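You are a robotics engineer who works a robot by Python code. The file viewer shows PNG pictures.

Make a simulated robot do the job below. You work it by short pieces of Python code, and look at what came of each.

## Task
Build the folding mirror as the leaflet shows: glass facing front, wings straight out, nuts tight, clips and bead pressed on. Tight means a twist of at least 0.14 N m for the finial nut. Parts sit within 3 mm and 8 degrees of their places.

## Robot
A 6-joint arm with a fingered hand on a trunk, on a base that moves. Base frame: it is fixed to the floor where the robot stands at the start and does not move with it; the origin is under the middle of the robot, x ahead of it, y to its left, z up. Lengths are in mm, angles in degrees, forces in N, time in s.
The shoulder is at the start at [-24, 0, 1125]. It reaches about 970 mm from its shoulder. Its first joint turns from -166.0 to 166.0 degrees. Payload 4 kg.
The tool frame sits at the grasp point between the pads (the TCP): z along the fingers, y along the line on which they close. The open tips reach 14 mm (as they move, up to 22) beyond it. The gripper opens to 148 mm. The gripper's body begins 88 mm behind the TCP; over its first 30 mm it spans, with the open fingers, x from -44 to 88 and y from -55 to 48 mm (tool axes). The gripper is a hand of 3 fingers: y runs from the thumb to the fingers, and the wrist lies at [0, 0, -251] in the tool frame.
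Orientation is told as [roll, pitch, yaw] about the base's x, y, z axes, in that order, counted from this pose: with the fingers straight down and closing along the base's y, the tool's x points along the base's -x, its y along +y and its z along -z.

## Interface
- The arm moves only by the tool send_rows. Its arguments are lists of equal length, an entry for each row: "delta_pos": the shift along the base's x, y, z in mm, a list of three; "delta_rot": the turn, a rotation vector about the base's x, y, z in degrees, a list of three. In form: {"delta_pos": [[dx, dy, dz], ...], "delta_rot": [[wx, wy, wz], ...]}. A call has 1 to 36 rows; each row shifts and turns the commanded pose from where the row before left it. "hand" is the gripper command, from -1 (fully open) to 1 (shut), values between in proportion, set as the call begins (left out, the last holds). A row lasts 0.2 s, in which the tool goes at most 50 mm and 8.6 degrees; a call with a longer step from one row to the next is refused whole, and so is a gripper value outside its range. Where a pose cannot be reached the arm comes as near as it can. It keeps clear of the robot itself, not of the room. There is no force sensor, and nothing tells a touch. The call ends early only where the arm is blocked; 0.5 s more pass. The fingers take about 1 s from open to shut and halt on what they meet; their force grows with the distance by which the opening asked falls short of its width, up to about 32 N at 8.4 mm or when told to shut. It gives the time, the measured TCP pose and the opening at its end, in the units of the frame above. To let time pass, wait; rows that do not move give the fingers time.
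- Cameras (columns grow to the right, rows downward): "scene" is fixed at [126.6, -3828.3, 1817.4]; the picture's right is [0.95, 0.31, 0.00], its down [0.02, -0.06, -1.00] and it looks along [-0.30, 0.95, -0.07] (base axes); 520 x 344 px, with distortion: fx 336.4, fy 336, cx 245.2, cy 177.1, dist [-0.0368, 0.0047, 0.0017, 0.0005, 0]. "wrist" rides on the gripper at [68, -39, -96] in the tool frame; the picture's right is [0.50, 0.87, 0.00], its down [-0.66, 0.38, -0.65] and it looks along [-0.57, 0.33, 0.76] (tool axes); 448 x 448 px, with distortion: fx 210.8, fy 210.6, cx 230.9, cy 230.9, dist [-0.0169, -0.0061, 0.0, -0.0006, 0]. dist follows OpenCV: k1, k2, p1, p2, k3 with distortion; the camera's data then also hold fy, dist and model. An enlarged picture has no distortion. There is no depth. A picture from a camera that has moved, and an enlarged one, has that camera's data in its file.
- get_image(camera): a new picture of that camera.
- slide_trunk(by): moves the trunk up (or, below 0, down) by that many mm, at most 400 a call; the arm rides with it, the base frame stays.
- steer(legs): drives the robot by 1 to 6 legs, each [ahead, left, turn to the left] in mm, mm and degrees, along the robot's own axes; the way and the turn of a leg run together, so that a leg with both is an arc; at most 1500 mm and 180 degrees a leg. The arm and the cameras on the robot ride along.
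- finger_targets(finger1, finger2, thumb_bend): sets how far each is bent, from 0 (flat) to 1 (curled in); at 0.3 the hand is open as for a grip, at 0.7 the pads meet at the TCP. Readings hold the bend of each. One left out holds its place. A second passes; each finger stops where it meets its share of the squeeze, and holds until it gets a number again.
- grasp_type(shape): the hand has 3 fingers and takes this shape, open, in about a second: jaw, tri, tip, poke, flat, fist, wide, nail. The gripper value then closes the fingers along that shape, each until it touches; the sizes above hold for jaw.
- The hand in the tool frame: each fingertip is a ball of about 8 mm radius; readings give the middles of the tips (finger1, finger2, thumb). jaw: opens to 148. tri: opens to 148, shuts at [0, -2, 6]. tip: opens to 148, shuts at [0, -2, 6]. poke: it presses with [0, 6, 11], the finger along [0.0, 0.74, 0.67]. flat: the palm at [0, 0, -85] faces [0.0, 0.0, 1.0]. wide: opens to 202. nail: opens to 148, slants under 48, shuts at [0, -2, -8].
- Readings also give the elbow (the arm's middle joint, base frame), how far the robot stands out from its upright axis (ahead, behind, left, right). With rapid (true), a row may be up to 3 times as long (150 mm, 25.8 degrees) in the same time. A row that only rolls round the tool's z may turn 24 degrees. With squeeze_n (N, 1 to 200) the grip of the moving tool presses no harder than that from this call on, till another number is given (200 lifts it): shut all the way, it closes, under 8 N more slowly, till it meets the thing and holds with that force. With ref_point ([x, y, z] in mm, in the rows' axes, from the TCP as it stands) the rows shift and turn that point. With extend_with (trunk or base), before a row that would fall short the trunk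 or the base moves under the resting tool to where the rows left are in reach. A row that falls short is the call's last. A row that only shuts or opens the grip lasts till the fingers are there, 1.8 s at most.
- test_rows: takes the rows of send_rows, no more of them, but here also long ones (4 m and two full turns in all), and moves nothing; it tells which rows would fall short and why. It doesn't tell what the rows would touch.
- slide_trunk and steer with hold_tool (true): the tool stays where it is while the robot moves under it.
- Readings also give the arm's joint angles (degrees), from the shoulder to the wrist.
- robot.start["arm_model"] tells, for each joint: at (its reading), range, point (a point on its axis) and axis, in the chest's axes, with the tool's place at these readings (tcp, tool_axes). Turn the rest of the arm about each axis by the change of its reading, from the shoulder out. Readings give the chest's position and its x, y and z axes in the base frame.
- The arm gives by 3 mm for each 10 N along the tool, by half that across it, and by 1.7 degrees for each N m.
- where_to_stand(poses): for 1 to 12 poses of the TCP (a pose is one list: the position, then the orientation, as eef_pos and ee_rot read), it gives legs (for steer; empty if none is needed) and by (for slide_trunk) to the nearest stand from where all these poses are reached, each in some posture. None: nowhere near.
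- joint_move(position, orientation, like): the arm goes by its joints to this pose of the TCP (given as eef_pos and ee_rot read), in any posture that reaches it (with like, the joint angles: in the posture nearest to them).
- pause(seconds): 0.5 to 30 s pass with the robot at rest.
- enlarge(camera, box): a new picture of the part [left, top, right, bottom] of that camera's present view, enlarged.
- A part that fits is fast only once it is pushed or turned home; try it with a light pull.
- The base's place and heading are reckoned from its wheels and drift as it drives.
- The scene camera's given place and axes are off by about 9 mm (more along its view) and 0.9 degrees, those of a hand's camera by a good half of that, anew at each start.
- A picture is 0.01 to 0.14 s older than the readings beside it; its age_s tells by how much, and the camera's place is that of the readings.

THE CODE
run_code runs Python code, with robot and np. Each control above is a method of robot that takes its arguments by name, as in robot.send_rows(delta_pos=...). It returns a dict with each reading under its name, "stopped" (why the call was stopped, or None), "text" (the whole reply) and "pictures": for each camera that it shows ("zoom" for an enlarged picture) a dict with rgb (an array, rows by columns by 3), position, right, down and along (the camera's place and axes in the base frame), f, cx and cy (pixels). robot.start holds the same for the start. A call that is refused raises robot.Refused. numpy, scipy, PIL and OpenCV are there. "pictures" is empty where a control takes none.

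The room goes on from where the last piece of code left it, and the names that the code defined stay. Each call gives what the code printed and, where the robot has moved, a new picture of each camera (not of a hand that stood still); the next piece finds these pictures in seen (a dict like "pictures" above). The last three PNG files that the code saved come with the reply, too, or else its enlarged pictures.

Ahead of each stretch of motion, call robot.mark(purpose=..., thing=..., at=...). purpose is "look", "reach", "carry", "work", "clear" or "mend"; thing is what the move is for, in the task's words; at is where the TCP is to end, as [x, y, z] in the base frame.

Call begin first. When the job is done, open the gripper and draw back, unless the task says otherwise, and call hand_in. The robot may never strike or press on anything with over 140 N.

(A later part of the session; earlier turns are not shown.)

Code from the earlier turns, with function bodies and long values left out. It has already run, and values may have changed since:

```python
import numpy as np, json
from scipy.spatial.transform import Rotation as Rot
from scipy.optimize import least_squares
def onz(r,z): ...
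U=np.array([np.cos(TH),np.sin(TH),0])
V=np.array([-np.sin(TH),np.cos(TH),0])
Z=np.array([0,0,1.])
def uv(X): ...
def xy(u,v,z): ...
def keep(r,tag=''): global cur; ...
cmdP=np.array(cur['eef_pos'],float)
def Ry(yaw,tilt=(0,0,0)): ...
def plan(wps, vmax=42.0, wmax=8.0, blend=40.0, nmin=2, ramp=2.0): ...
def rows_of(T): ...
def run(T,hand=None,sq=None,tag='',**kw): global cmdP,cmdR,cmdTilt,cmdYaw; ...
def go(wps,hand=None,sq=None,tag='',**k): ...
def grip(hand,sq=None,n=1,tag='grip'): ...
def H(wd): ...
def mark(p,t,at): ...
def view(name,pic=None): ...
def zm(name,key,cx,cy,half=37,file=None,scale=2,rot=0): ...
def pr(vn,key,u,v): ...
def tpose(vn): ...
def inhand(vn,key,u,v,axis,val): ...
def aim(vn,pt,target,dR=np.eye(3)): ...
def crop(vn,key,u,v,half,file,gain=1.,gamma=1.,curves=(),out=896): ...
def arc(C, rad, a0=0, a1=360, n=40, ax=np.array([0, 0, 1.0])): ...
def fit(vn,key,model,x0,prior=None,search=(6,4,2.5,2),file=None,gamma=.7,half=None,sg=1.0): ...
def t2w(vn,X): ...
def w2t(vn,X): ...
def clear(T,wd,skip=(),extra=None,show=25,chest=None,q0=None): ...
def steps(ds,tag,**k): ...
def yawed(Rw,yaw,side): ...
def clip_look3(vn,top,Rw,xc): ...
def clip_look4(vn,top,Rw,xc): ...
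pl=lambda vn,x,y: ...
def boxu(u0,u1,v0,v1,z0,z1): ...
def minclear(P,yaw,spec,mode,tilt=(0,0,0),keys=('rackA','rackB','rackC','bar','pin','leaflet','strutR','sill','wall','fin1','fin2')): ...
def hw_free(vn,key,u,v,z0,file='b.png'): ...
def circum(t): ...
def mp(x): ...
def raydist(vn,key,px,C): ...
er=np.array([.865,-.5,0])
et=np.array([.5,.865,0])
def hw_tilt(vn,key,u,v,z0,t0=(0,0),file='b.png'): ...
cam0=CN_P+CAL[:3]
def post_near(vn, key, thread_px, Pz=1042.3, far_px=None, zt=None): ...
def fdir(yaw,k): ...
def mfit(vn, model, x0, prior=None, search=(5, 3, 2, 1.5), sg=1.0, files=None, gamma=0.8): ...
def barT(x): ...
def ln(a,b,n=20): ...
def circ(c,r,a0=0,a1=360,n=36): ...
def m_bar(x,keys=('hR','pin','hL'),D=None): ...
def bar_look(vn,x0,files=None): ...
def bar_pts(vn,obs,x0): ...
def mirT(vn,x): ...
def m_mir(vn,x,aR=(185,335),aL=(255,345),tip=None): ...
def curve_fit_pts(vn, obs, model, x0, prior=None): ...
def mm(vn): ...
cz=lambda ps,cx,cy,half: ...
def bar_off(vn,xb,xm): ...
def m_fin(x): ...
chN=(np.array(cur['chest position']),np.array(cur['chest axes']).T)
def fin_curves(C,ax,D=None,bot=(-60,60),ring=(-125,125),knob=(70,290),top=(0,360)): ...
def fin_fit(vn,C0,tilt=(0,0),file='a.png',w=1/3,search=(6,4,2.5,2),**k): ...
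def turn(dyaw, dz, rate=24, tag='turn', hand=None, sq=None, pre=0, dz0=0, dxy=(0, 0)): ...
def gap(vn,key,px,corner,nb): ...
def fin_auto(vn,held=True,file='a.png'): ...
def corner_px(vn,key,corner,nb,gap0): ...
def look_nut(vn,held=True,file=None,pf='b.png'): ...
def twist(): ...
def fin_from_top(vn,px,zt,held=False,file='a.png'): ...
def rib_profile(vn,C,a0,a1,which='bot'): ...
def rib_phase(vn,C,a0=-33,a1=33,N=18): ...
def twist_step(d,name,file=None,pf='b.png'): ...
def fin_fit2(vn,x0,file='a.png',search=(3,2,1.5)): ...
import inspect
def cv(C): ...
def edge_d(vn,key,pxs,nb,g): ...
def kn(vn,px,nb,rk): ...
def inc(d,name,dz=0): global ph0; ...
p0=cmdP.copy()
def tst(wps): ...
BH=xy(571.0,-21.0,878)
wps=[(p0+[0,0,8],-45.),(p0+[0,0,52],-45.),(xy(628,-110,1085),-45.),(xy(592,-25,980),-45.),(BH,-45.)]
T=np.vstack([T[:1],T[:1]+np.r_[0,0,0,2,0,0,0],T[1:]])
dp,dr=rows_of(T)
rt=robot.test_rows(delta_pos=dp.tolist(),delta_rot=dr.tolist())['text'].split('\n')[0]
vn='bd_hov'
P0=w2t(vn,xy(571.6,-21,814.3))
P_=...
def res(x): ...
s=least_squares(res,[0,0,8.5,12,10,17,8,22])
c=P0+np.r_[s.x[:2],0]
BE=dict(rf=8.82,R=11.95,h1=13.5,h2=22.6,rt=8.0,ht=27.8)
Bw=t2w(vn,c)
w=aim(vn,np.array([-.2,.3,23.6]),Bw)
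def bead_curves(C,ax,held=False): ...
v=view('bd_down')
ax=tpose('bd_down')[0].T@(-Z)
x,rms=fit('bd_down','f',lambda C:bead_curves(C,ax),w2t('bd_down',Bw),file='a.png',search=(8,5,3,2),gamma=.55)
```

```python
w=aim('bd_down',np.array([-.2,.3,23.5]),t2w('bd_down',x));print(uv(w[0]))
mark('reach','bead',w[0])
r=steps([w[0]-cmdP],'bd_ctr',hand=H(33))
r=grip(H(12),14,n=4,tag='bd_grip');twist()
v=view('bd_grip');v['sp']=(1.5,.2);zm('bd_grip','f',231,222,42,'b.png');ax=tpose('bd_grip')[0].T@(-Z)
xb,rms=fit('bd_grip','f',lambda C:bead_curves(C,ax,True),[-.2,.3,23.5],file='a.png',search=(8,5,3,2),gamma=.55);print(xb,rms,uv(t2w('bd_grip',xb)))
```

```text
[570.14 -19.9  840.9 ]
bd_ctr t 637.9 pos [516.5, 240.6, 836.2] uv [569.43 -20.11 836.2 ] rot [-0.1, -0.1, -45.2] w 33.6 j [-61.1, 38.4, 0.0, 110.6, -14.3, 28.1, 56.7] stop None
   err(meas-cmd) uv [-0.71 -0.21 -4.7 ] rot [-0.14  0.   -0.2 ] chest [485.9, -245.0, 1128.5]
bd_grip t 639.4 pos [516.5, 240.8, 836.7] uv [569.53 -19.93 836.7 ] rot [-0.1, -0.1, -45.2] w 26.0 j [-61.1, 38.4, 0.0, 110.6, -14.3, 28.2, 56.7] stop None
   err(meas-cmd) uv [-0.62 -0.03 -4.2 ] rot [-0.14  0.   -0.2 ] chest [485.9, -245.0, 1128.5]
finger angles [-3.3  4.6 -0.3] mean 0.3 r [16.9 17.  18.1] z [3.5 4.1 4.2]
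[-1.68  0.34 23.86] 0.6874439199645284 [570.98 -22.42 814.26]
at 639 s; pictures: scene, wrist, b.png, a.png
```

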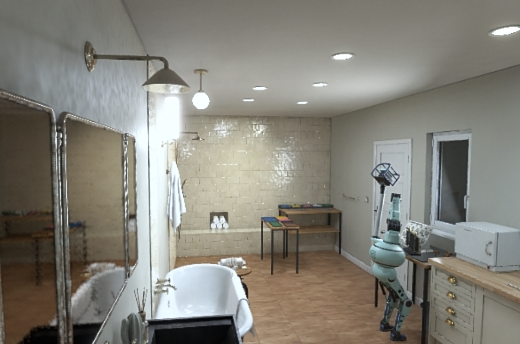

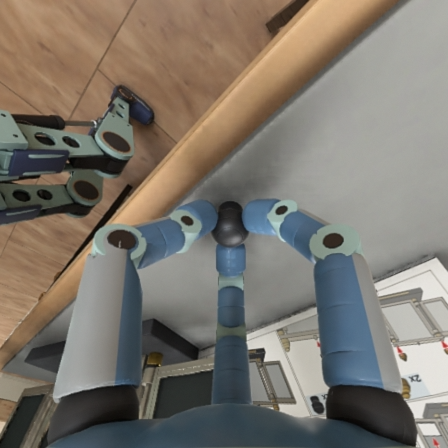

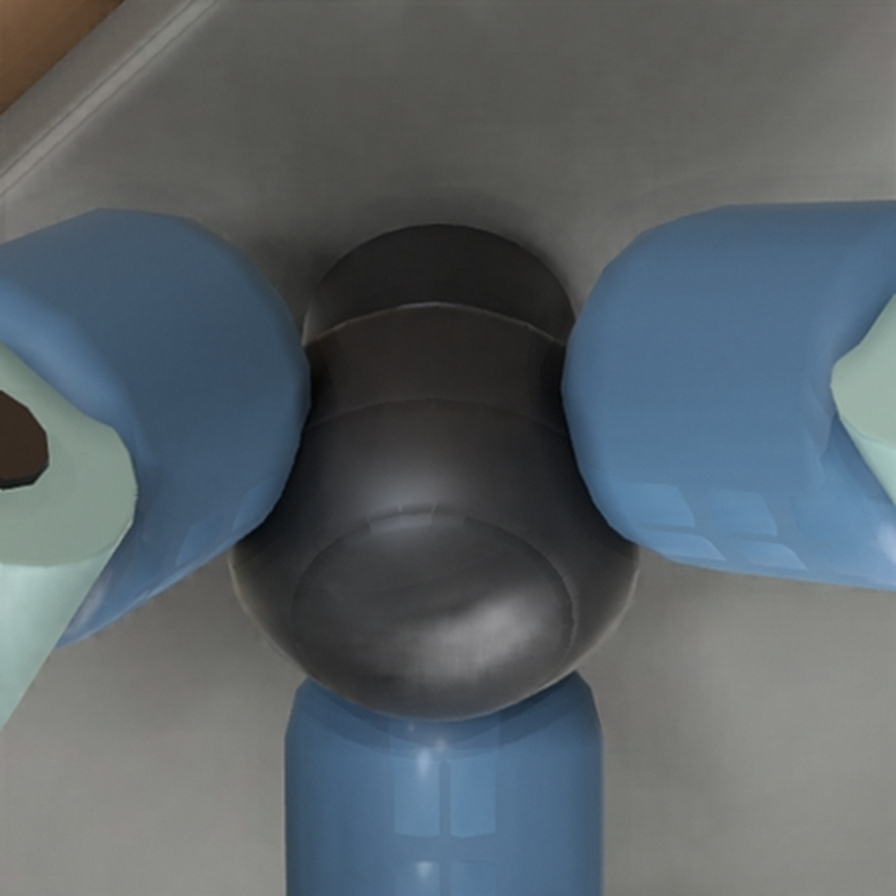

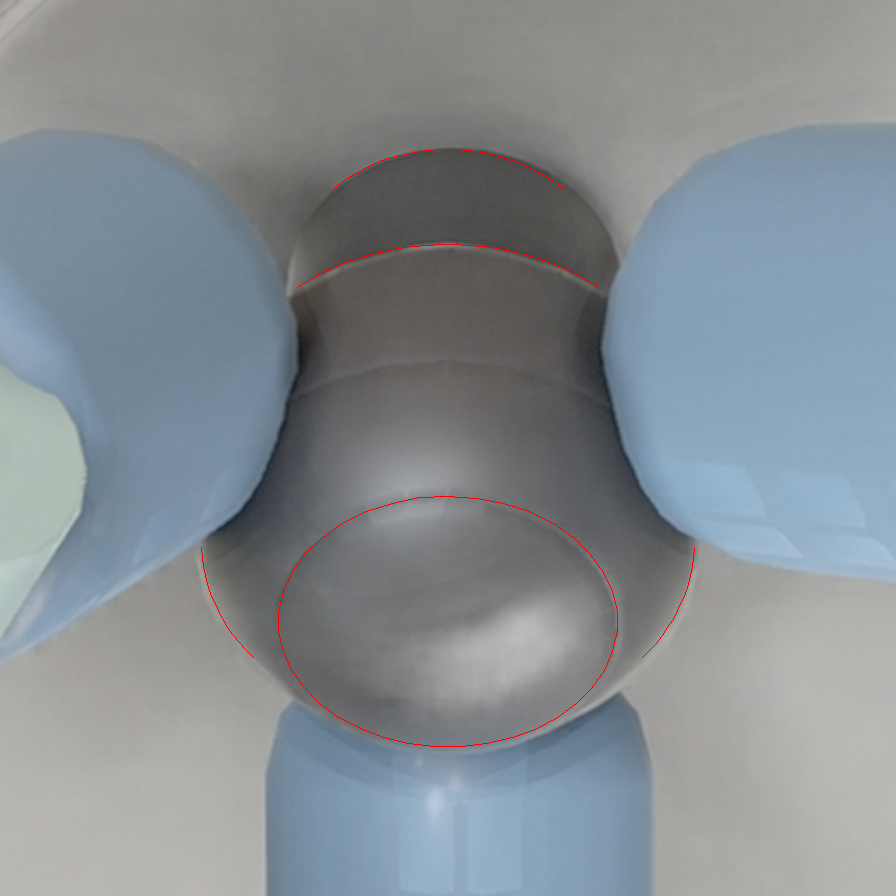

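```python
PINw=xy(637.5,-323.3,1039.6)
hov=PINw+[0,0,23.7+14+3]
p0=cmdP.copy()
wps=[(p0+[0,0,50],-45.),(xy(592,-25,985),-45.),(xy(628,-110,1098),-45.),(xy(634,-240,1106),-45.),(hov+[0,0,18],-45.),(hov,-45.)]
T=plan(wps,vmax=36,blend=40,ramp=3.)
clear(T,26,chest=chN,q0=cur['joint angles'],skip=('bead',),extra=np.array([[0,0,15,9.],[0,0,5,12]]),show=40)
dp,dr=rows_of(T);rt=robot.test_rows(delta_pos=dp.tolist(),delta_rot=dr.tolist())['text'].split('\n')[0];print(rt)
print(np.array([uv(t) for t in T[:,:3]]).round())
```

```text
clearance {'pin': (16.6, 18.0, 'held'), 'fin2': (22.9, 14.0, 'held'), 'bar': (25.9, 18.0, 'held'), 'glass': (35.8, 18.0, 'held')} rows 18 | q min [-62. -13.   0. 108. -14.  28.   8.] max [-23.  38.   0. 131.  -4.  60.  56.]
every row is in reach
[[ 570.  -20.  841.]
 [ 570.  -20.  847.]
 [ 570.  -20.  864.]
 [ 572.  -20.  892.]
 [ 578.  -22.  926.]
 [ 586.  -24.  959.]
 [ 594.  -33.  990.]
 [ 603.  -50. 1019.]
 [ 611.  -70. 1045.]
 [ 620.  -90. 1071.]
 [ 626. -116. 1092.]
 [ 630. -149. 1100.]
 [ 631. -183. 1102.]
 [ 633. -217. 1104.]
 [ 634. -251. 1104.]
 [ 636. -285. 1102.]
 [ 637. -313. 1097.]
 [ 638. -323. 1086.]
 [ 638. -323. 1080.]]
at 639 s; pictures: scene, wrist
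```

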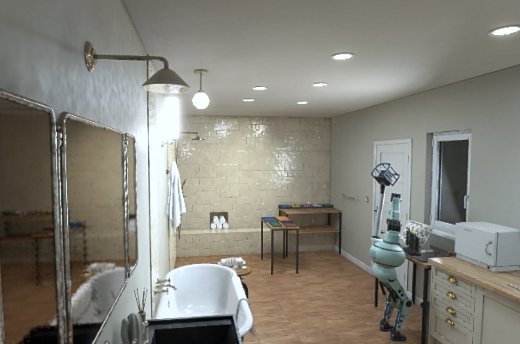

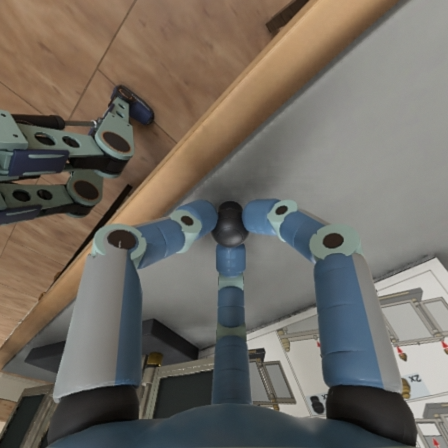

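```python
mark('carry','bead',hov)
r=steps([[0,0,4],[0,0,11],[0,0,16]],'bd_lift');twist()
def bead_fit(vn,x0,file='a.png',search=(5,3,2,1.5)):
    axf=lambda x:Rot.from_rotvec(np.radians([x[3],x[4],0])).apply([0,0,1.])
    def m(x):
        ax=axf(x);return bead_curves(x[:3],ax,True)
    x,rms=fit(vn,'f',m,np.array(x0,float),prior=lambda x:[(x[3]-x0[3])/4,(x[4]-x0[4])/4],file=file,search=search,gamma=.55);print('bead',x,'rms',round(rms,2),'world',uv(t2w(vn,x[:3])));return x
v=view('bd_lift');v['sp']=(1.5,.2);zm('bd_lift','f',231,222,42,'b.png')
xg=bead_fit('bd_grip',np.r_[xb,0,0],None);xl=bead_fit('bd_lift',xg)
```

```text
bd_lift t 640.3 pos [516.9, 240.3, 853.3] uv [569.66 -20.56 853.3 ] rot [-0.1, -0.1, -45.2] w 26.0 j [-61.4, 36.4, 0.0, 110.9, -13.6, 29.8, 56.0] stop None
   err(meas-cmd) uv [-0.49 -0.66 -3.6 ] rot [-0.14  0.   -0.2 ] chest [486.0, -245.1, 1128.5]
finger angles [-3.3  4.6 -0.3] mean 0.3 r [16.9 17.  18.1] z [3.5 4.1 4.2]
bead [-1.3   0.56 23.85 -0.69  1.26] rms 0.39 world [571.08 -21.99 814.27]
bead [-0.98  0.15 22.97 -0.61  0.76] rms 0.52 world [570.57 -21.75 831.27]
at 640 s; pictures: scene, wrist, b.png, a.png
```

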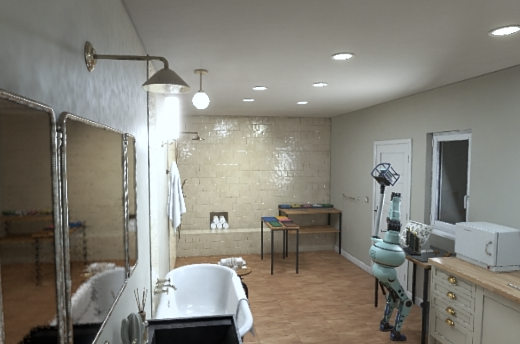

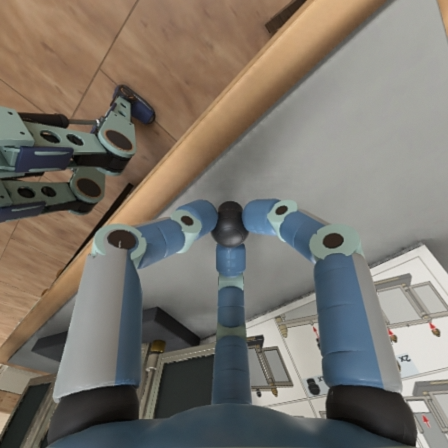

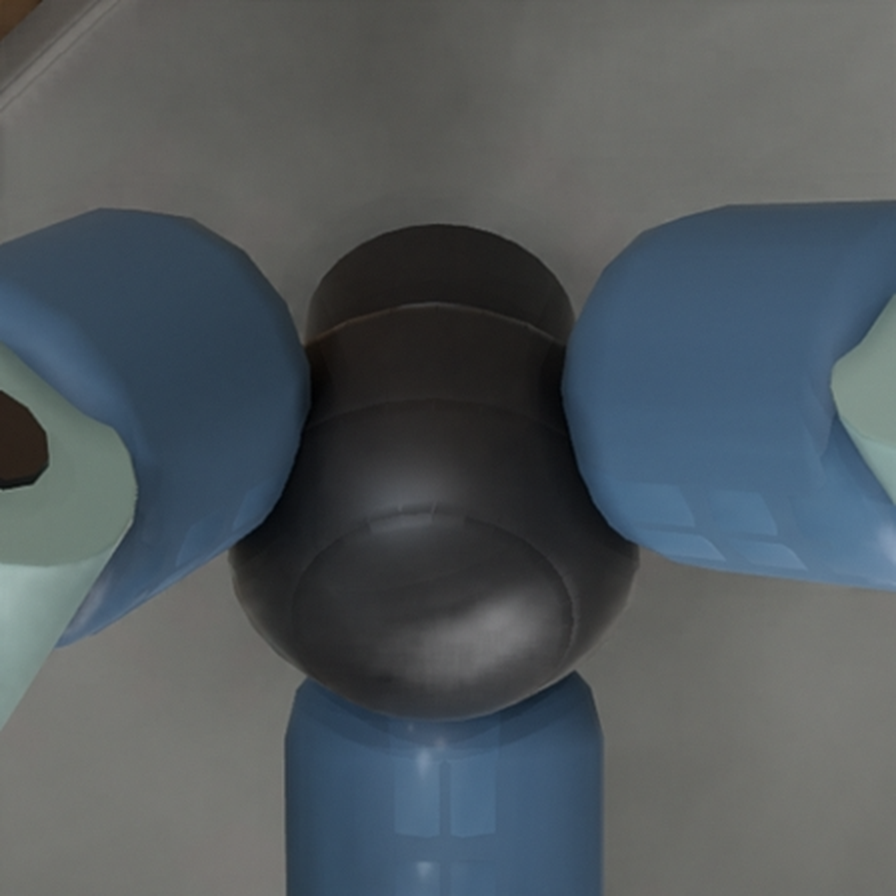

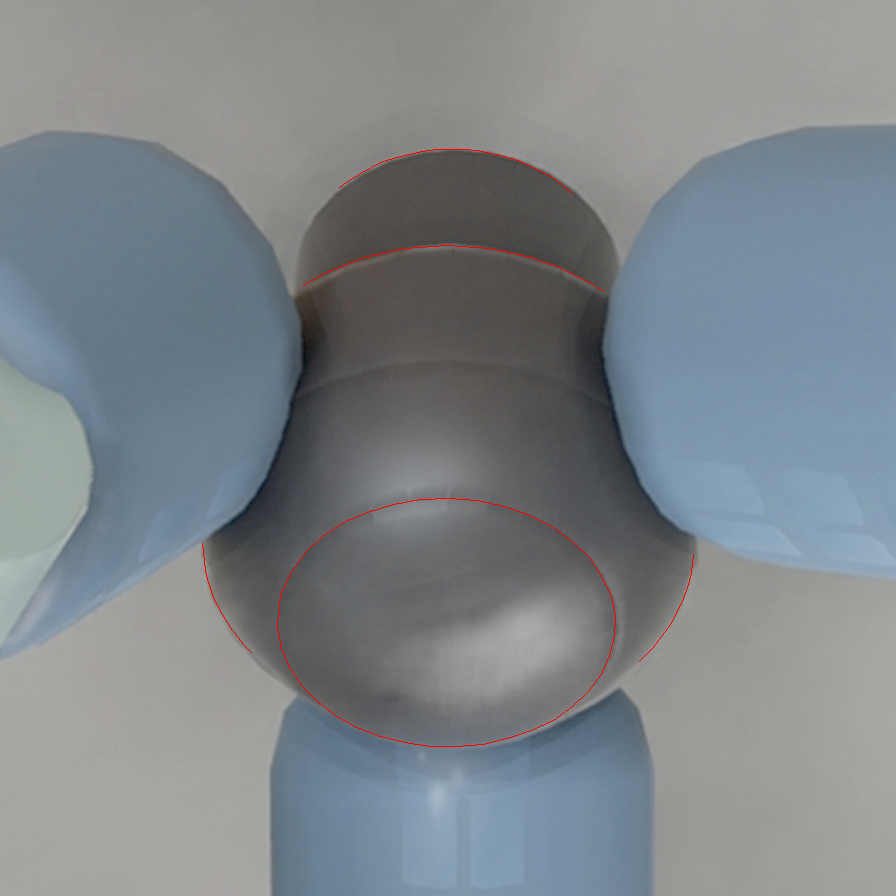

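```python
xh=np.array([-1.1,.35,23.4])
Rh=Ry(-45.,(0,0,0));hov=PINw+[0,0,12+2.5]-Rh@xh
wps=[(cmdP+[0,0,34],-45.),(xy(592,-25,985),-45.),(xy(628,-110,1098),-45.),(xy(634,-240,1106),-45.),(hov+[0,0,20],-45.),(hov,-45.)]
mark('carry','bead',hov)
r=go(wps,vmax=36,blend=40,ramp=3.,tag='bd_pin')
v=view('bd_pin');v['sp']=(1.5,.2);zm('bd_pin','f',231,222,42,None);zm('bd_pin','p',231,195,37,'b.png')
xl2=bead_fit('bd_pin',xl)
```

```text
bd_pin t 644.1 pos [714.3, 1.5, 1074.7] uv [ 637.13 -322.95 1074.7 ] rot [-0.2, 0.0, -45.2] w 26.2 j [-23.2, -11.4, 0.0, 131.3, -3.8, 53.3, 8.4] stop None
   err(meas-cmd) uv [ 0.3  -0.59 -2.8 ] rot [-0.14  0.14 -0.2 ] chest [486.0, -245.0, 1128.5]
bead [-0.34 -0.1  21.58 -0.7   0.34] rms 0.43 world [ 636.88 -322.9  1053.7 ]
at 644 s; pictures: scene, wrist, b.png, a.png
```

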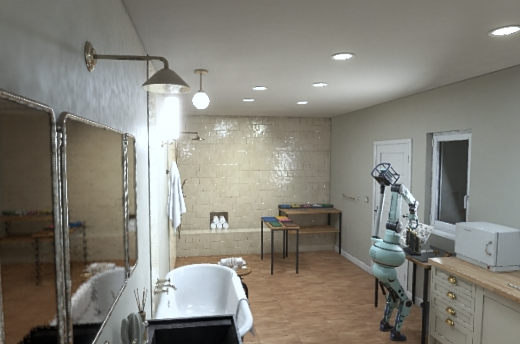

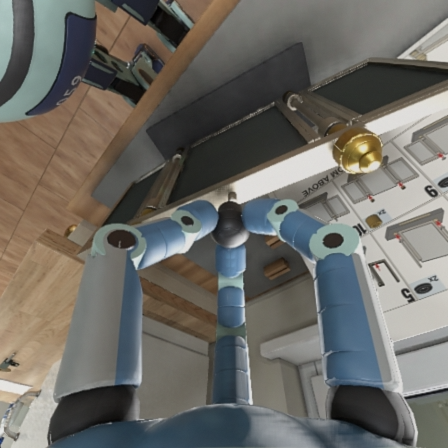

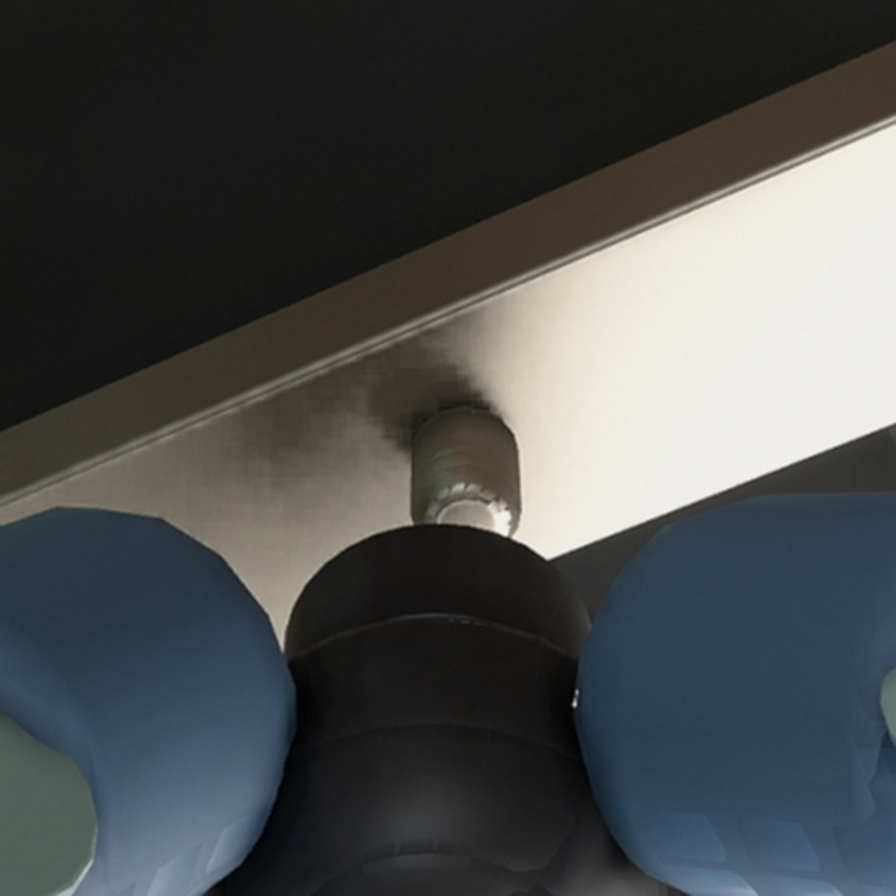

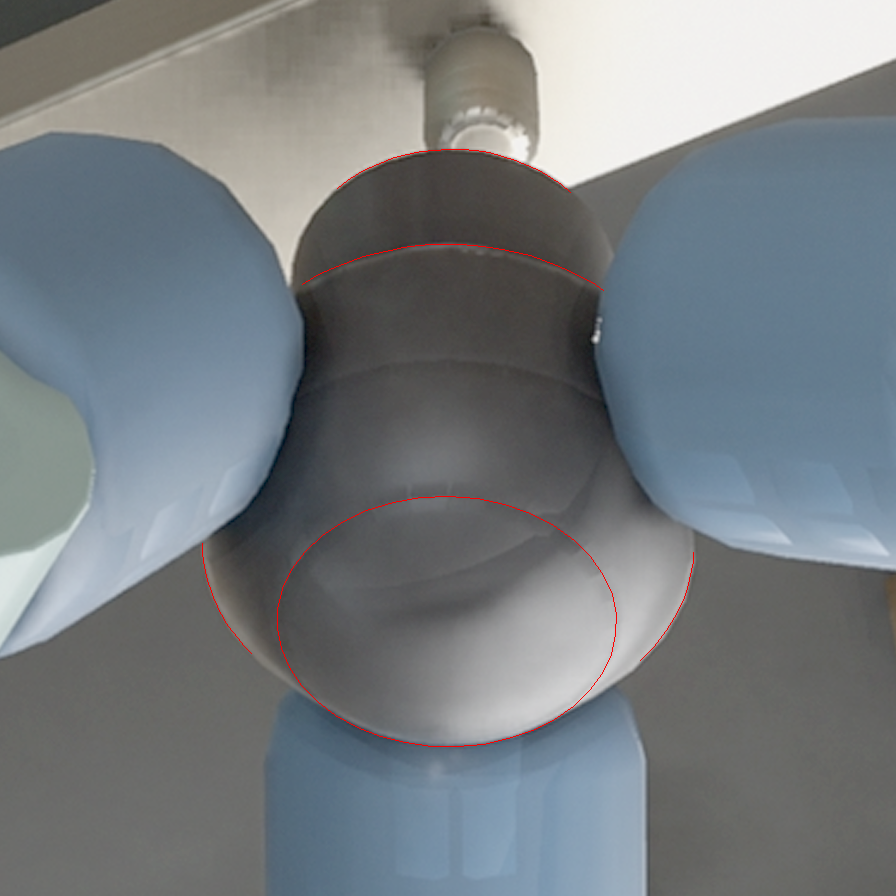

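```python
vn='bd_pin';crop(vn,'p',466,470,110,'a.png',gamma=.8)
Rm,Pm=tpose(vn);print(uv(Pm))
for dz in (-1,0,1):
    a=onz(pr(vn,'p',468,518),1039.6+dz);o,d=pr(vn,'p',463,406);b=onz((o,d),1030.3+dz);h=d.copy();h[2]=0;h/=np.linalg.norm(h);b=b+h*3.4
    l=onz(pr(vn,'p',412,480),1034.5+dz);r_=onz(pr(vn,'p',521,480),1034.5+dz)
    N=np.array([Pm[0],Pm[1],1030.3+dz])
    e1=[onz(pr(vn,'p',*p),1030.2+dz) for p in ((10,501),(885,122))];e2=[onz(pr(vn,'p',*p),1030.0+dz) for p in ((552,559),(890,426))]
    t=e1[1]-e1[0];t/=np.linalg.norm(t);n=np.cross(Z,t)
    print(dz,uv(a),uv(b),'dia',np.linalg.norm(l-r_).round(2),'bar w',((e2[0]-e1[0])@n).round(2),((e2[1]-e1[0])@n).round(2),'pin from edge',((a-e1[0])@n).round(2),'yaw',np.degrees(np.arctan2(t[1],t[0])).round(1),'tool',w2t(vn,a))
for xx_ in ([-.34,-.1,21.58],[-.8,.2,22.7],[-1.3,.56,23.85]): print(uv(t2w(vn,np.array(xx_))))
print(uv(Rm@er),uv(Rm@et))
```

```text
[ 636.92 -322.51 1075.29]
-1 [ 638.54 -321.81 1038.6 ] [ 639.   -322.48 1029.3 ] dia 7.0 bar w -19.9 -20.01 pin from edge -8.94 yaw 100.1 tool [ 0.2   1.84 36.68]
0 [ 638.06 -321.39 1039.6 ] [ 638.57 -322.1  1030.3 ] dia 6.95 bar w -19.76 -19.88 pin from edge -8.84 yaw 100.1 tool [ 0.74  1.51 35.68]
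1 [ 637.59 -320.97 1040.6 ] [ 638.14 -321.72 1031.3 ] dia 6.9 bar w -19.63 -19.74 pin from edge -8.74 yaw 100.1 tool [ 1.29  1.19 34.68]
[ 636.88 -322.9  1053.71]
[ 637.31 -323.24 1052.59]
[ 637.8  -323.61 1051.44]
[-0.74  0.67  0.  ] [ 0.67  0.74 -0.  ]
at 644 s; pictures: a.png
```

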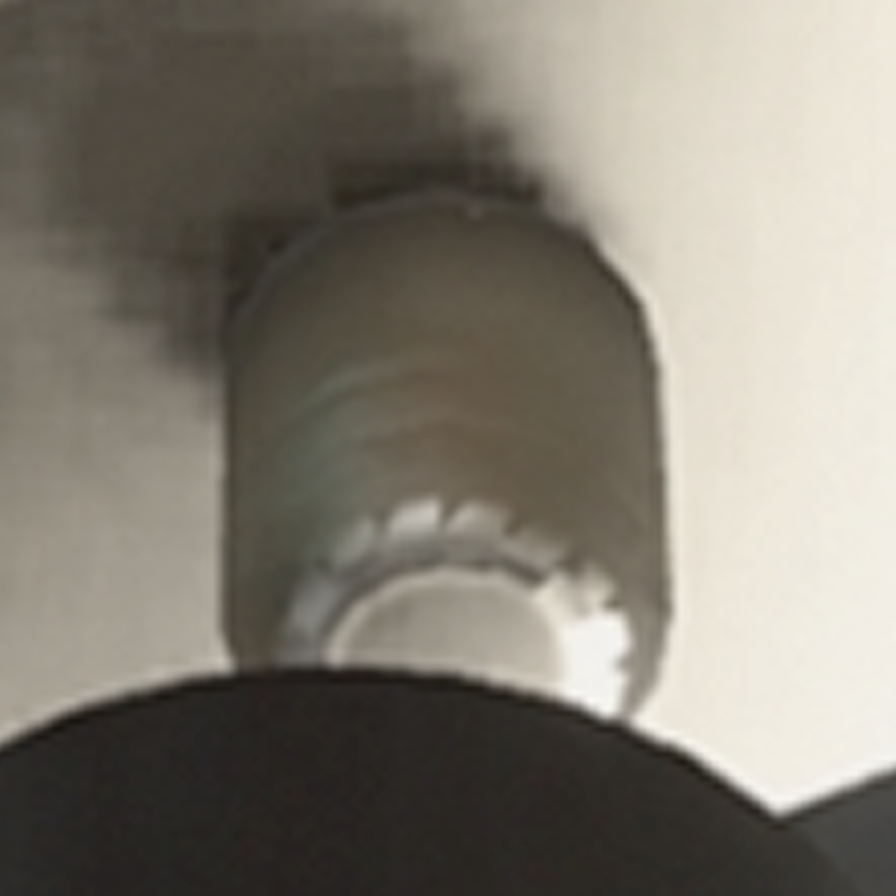

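```python
xh=np.array([-.8,.2,22.7])
PINw=xy(638.55,-322.15,1039.3)
w=aim(vn,xh,PINw+[0,0,3.2]);print(uv(w[0]))
mark('carry','bead',w[0])
d=w[0]-cmdP
r=steps([d*[.7,.7,.35],d*[1,1,.8],d],'bd_near')
v=view('bd_near');v['sp']=(1.5,.2);zm('bd_near','f',231,222,42,None);zm('bd_near','p',231,195,37,'b.png');crop('bd_near','p',440,510,160,'a.png',gamma=.7)
print(uv(tpose('bd_near')[1]))
```

```text
[ 638.07 -321.27 1067.41]
bd_near t 645.0 pos [713.9, 3.4, 1064.1] uv [ 637.63 -321.07 1064.1 ] rot [-0.2, -0.1, -45.2] w 26.2 j [-23.2, -10.4, 0.0, 132.1, -3.9, 51.5, 8.6] stop None
   err(meas-cmd) uv [-0.44  0.19 -3.31] rot [-0.21  0.07 -0.2 ] chest [486.0, -245.0, 1128.5]
[ 638.08 -321.24 1064.43]
at 645 s; pictures: scene, wrist, b.png, a.png
```

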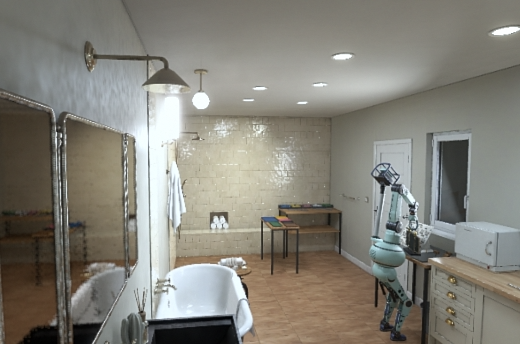

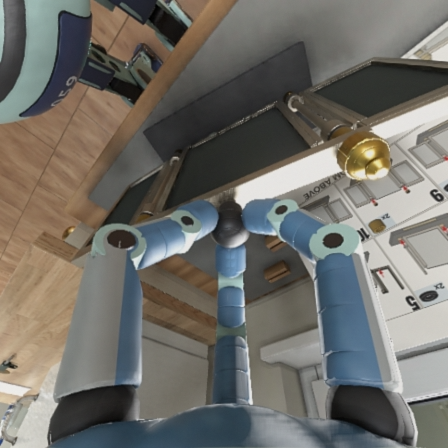

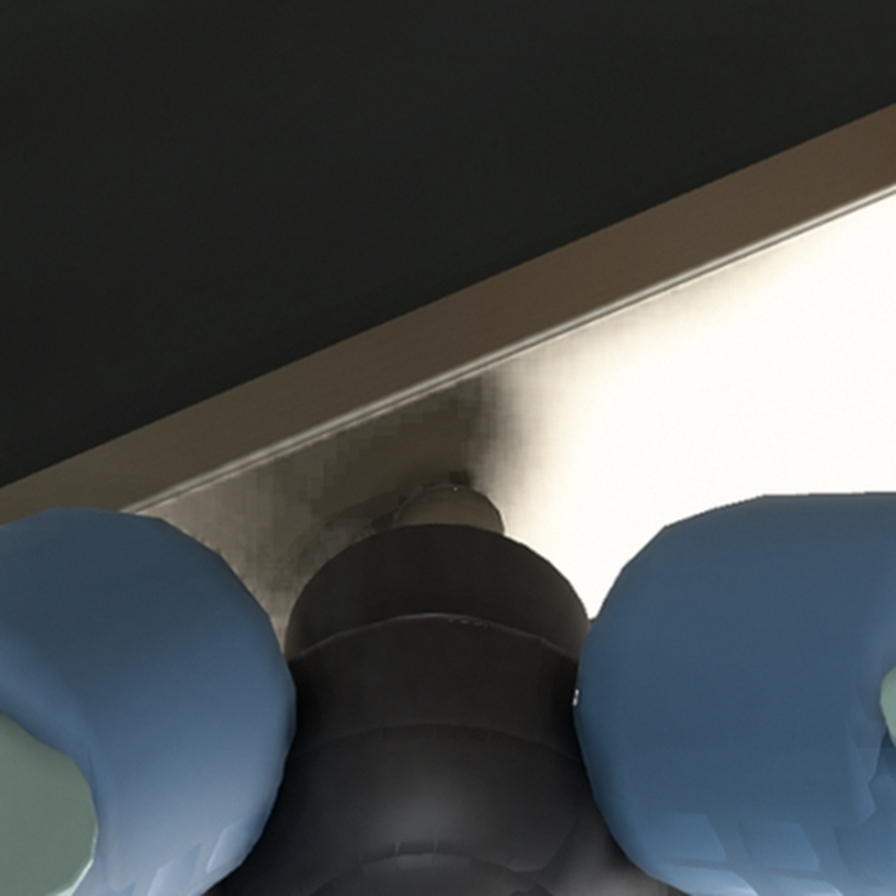

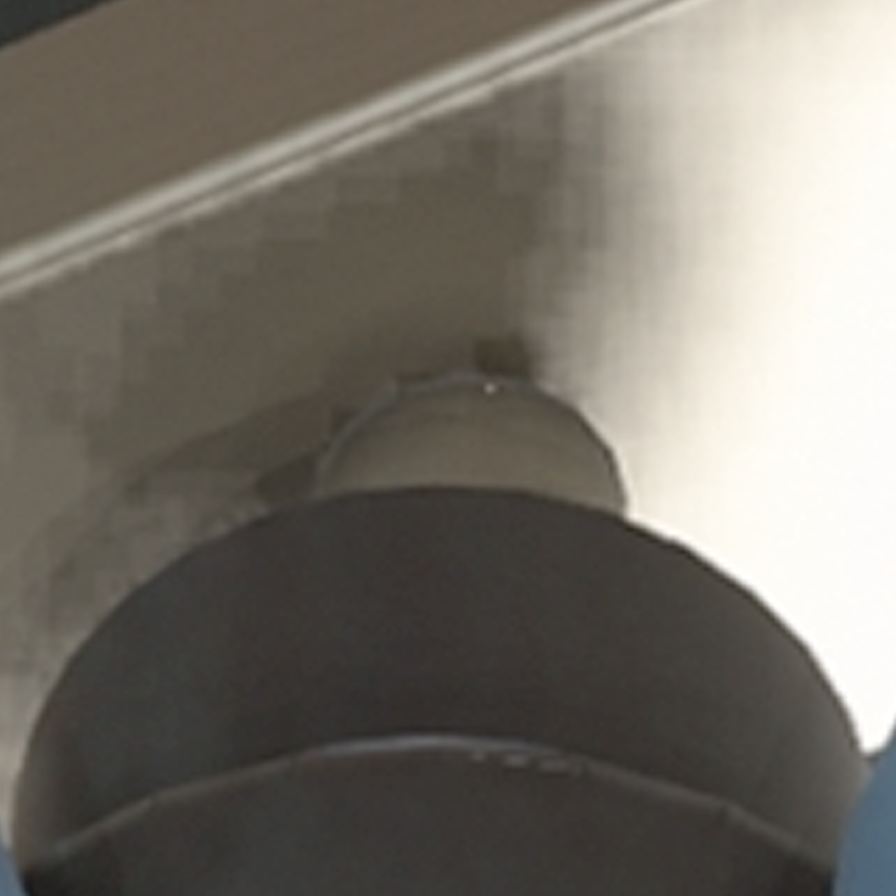

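```python
vn='bd_near'
for dz in (-.5,0,.5):
    o,d=pr(vn,'p',448,483);b=onz((o,d),1030.+dz);h=d.copy();h[2]=0;h/=np.linalg.norm(h);b=b+h*3.45
    e=b-t2w(vn,xh);Rm=tpose(vn)[0];print(uv(b),'off uv',uv(e),'er',round(e@(Rm@er),2),'et',round(e@(Rm@et),2))
o,d=pr(vn,'p',437.5,650);print(w2t(vn,onz((o,d),t2w(vn,xh)[2])))
```

```text
[ 638.76 -321.34 1029.5 ] off uv [  0.28   0.64 -12.23] er 0.23 et 0.68
[ 638.53 -321.13 1030.  ] off uv [  0.05   0.84 -11.73] er 0.53 et 0.68
[ 638.3  -320.93 1030.5 ] off uv [ -0.18   1.05 -11.23] er 0.84 et 0.68
[-0.92  0.23 22.7 ]
at 645 s; pictures: none, as the robot has not moved
```

```python
d=.1*U+.7*V
mark('work','bead',cmdP+d+[0,0,-7])
r=steps([d+[0,0,-.7],d+[0,0,-2.5],d+[0,0,-4.7],d+[0,0,-7]],'bd_on');twist()
v=view('bd_on');v['sp']=(1.5,.2);zm('bd_on','f',231,222,42,None);zm('bd_on','p',231,195,37,'b.png');print(uv(tpose('bd_on')[1]))
xo=bead_fit('bd_on',np.r_[xh,-.6,.6])
```

```text
bd_on t 646.1 pos [713.0, 3.9, 1058.9] uv [ 637.06 -320.22 1058.9 ] rot [-0.1, -0.1, -45.2] w 26.2 j [-23.4, -9.7, 0.0, 132.5, -4.0, 50.3, 8.9] stop None
   err(meas-cmd) uv [-1.11  0.35 -1.51] rot [-0.14  0.   -0.2 ] chest [486.0, -245.1, 1128.5]
finger angles [-3.3  4.6 -0.3] mean 0.3 r [16.9 17.  18.1] z [3.5 4.1 4.2]
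[ 637.49 -321.06 1059.07]
bead [-0.38 -0.13 21.55 -0.58  0.25] rms 0.4 world [ 637.45 -321.51 1037.52]
at 646 s; pictures: scene, wrist, b.png, a.png
```

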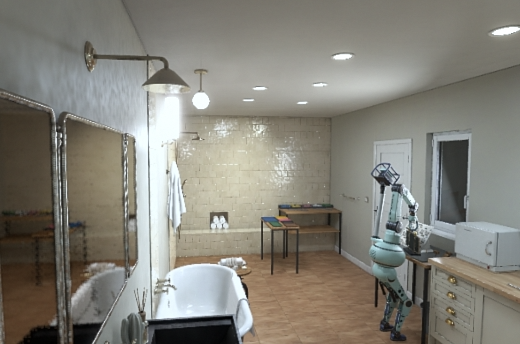

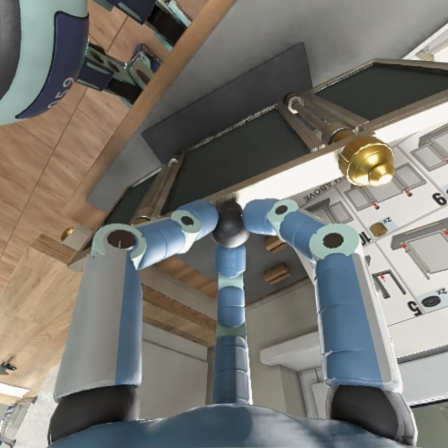

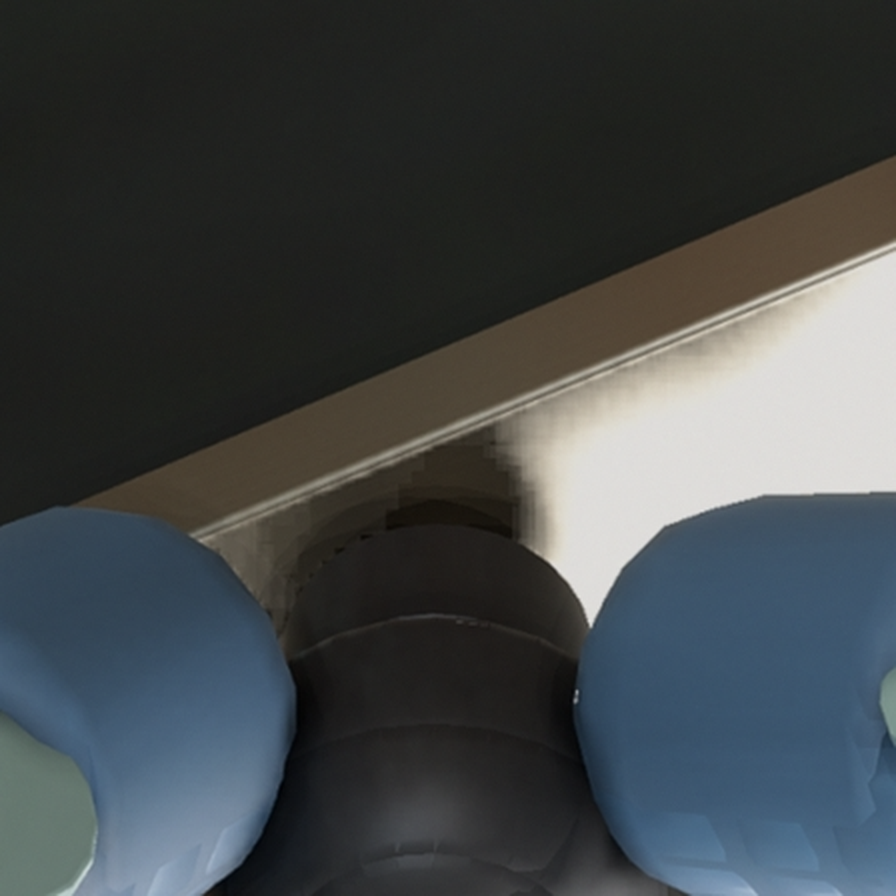

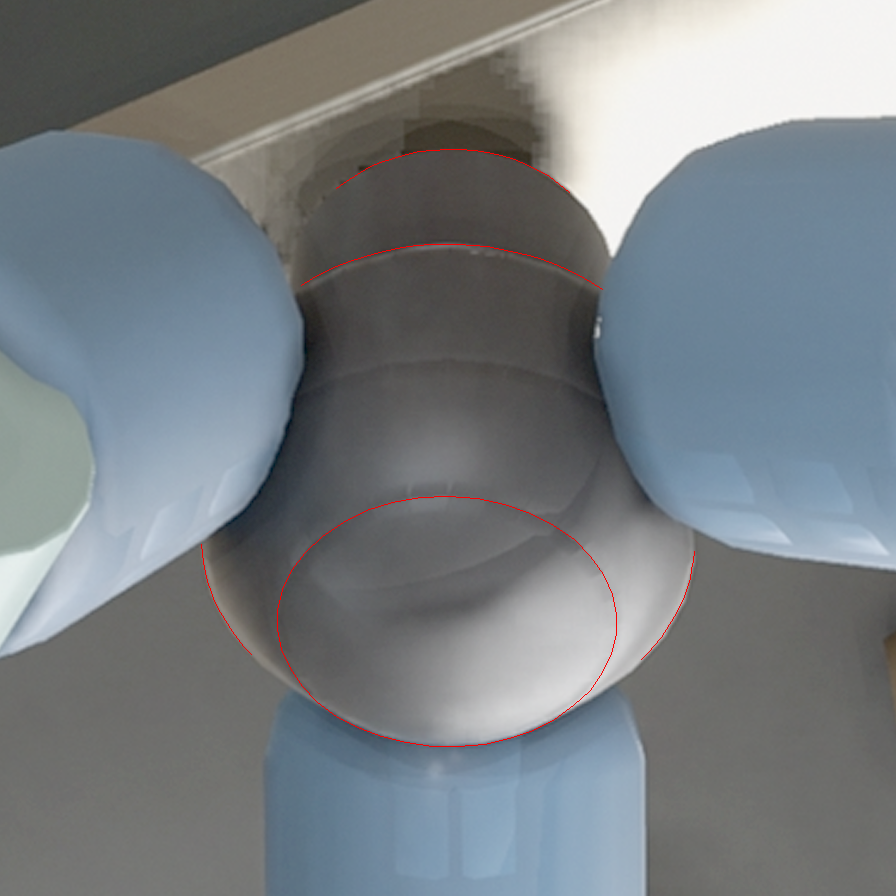

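```python
mark('work','bead',cmdP+[0,0,-5])
r=steps([[0,0,-1.5],[0,0,-3.3],[0,0,-5]],'bd_p1');twist()
v=view('bd_p1');v['sp']=(1.5,.2);zm('bd_p1','f',231,222,42,None);zm('bd_p1','p',231,195,37,'b.png');print(uv(tpose('bd_p1')[1]))
xo=bead_fit('bd_p1',xo)
```

```text
bd_p1 t 646.9 pos [714.0, 4.4, 1054.3] uv [ 638.18 -320.23 1054.3 ] rot [-0.2, -0.1, -45.2] w 26.2 j [-23.3, -9.3, 0.0, 132.9, -4.1, 49.6, 8.9] stop None
   err(meas-cmd) uv [ 0.01  0.34 -1.11] rot [-0.21  0.07 -0.2 ] chest [486.0, -245.0, 1128.5]
finger angles [-3.3  4.6 -0.3] mean 0.3 r [16.9 17.  18.1] z [3.5 4.1 4.2]
[ 637.53 -320.14 1054.23]
bead [-0.29 -0.14 21.54 -0.61  0.42] rms 0.39 world [ 637.44 -320.5  1032.68]
at 647 s; pictures: scene, wrist, b.png, a.png
```

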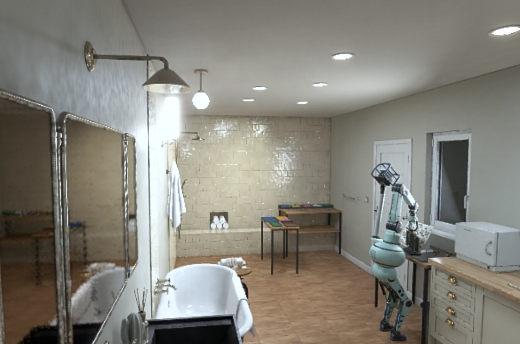

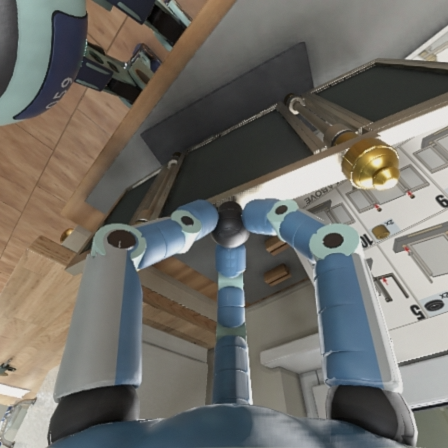

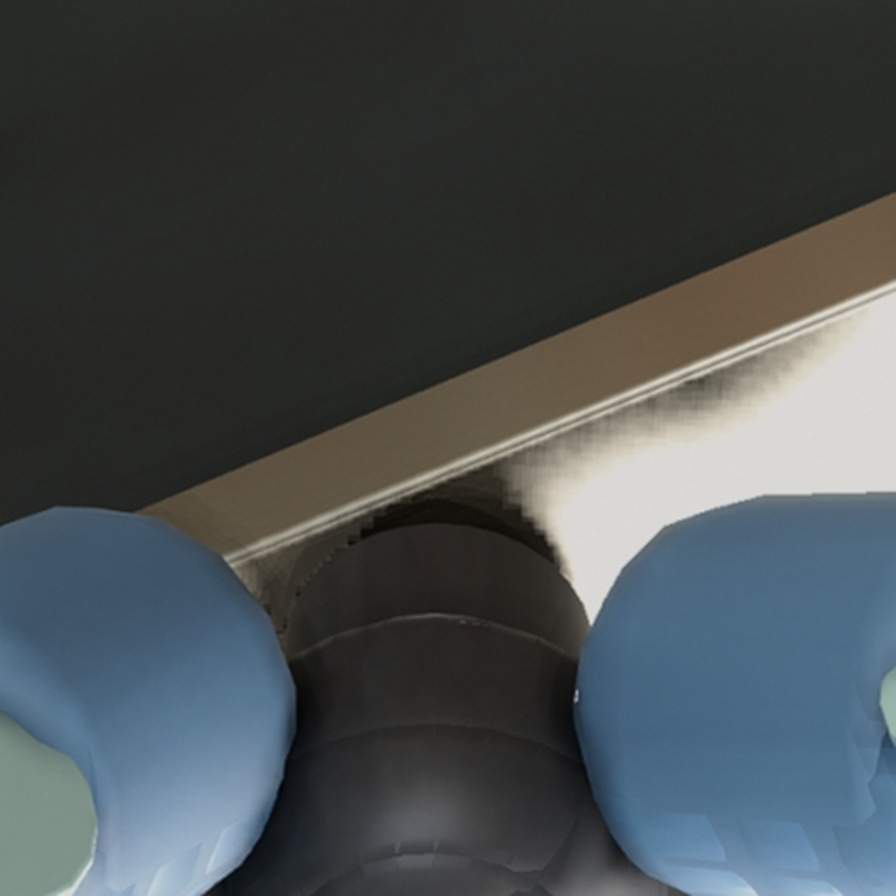

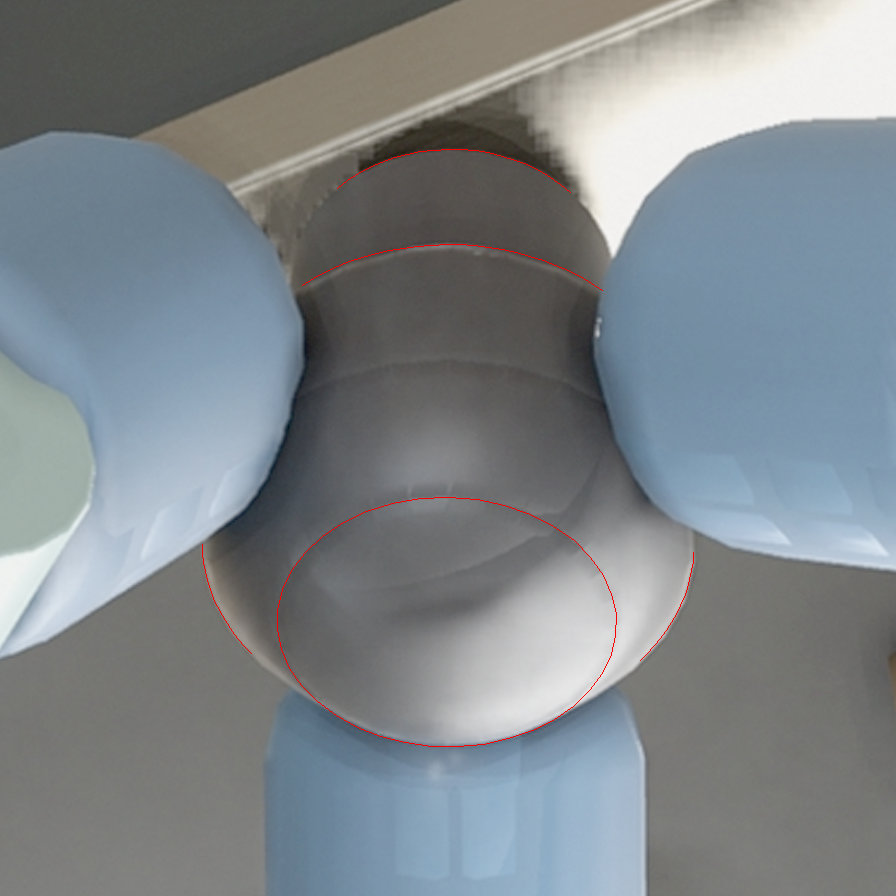

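```python
mark('work','bead',cmdP+[0,0,-6])
r=steps([[0,0,-1.5],[0,0,-3.2],[0,0,-4.8],[0,0,-6]],'bd_p2');twist()
v=view('bd_p2');v['sp']=(1.5,.2);zm('bd_p2','f',231,222,42,None);zm('bd_p2','p',231,195,37,'b.png');print(uv(tpose('bd_p2')[1]))
xo=bead_fit('bd_p2',xo)
```

```text
bd_p2 t 647.9 pos [714.8, 4.2, 1051.4] uv [ 638.8  -320.77 1051.4 ] rot [0.0, -0.1, -45.2] w 26.8 j [-23.3, -9.0, 0.0, 133.3, -4.2, 48.7, 9.0] stop None
   err(meas-cmd) uv [ 0.63 -0.2   1.99] rot [-0.07 -0.07 -0.2 ] chest [484.4, -243.9, 1129.3]
finger angles [-3.3  4.6  2.6] mean 1.3 r [16.9 17.  17.4] z [3.5 4.1 4. ]
[ 639.01 -321.6  1051.12]
bead [ 0.65 -0.88 19.08 -0.48 -0.91] rms 0.47 world [ 637.99 -321.28 1032.03]
at 648 s; pictures: scene, wrist, b.png, a.png
```

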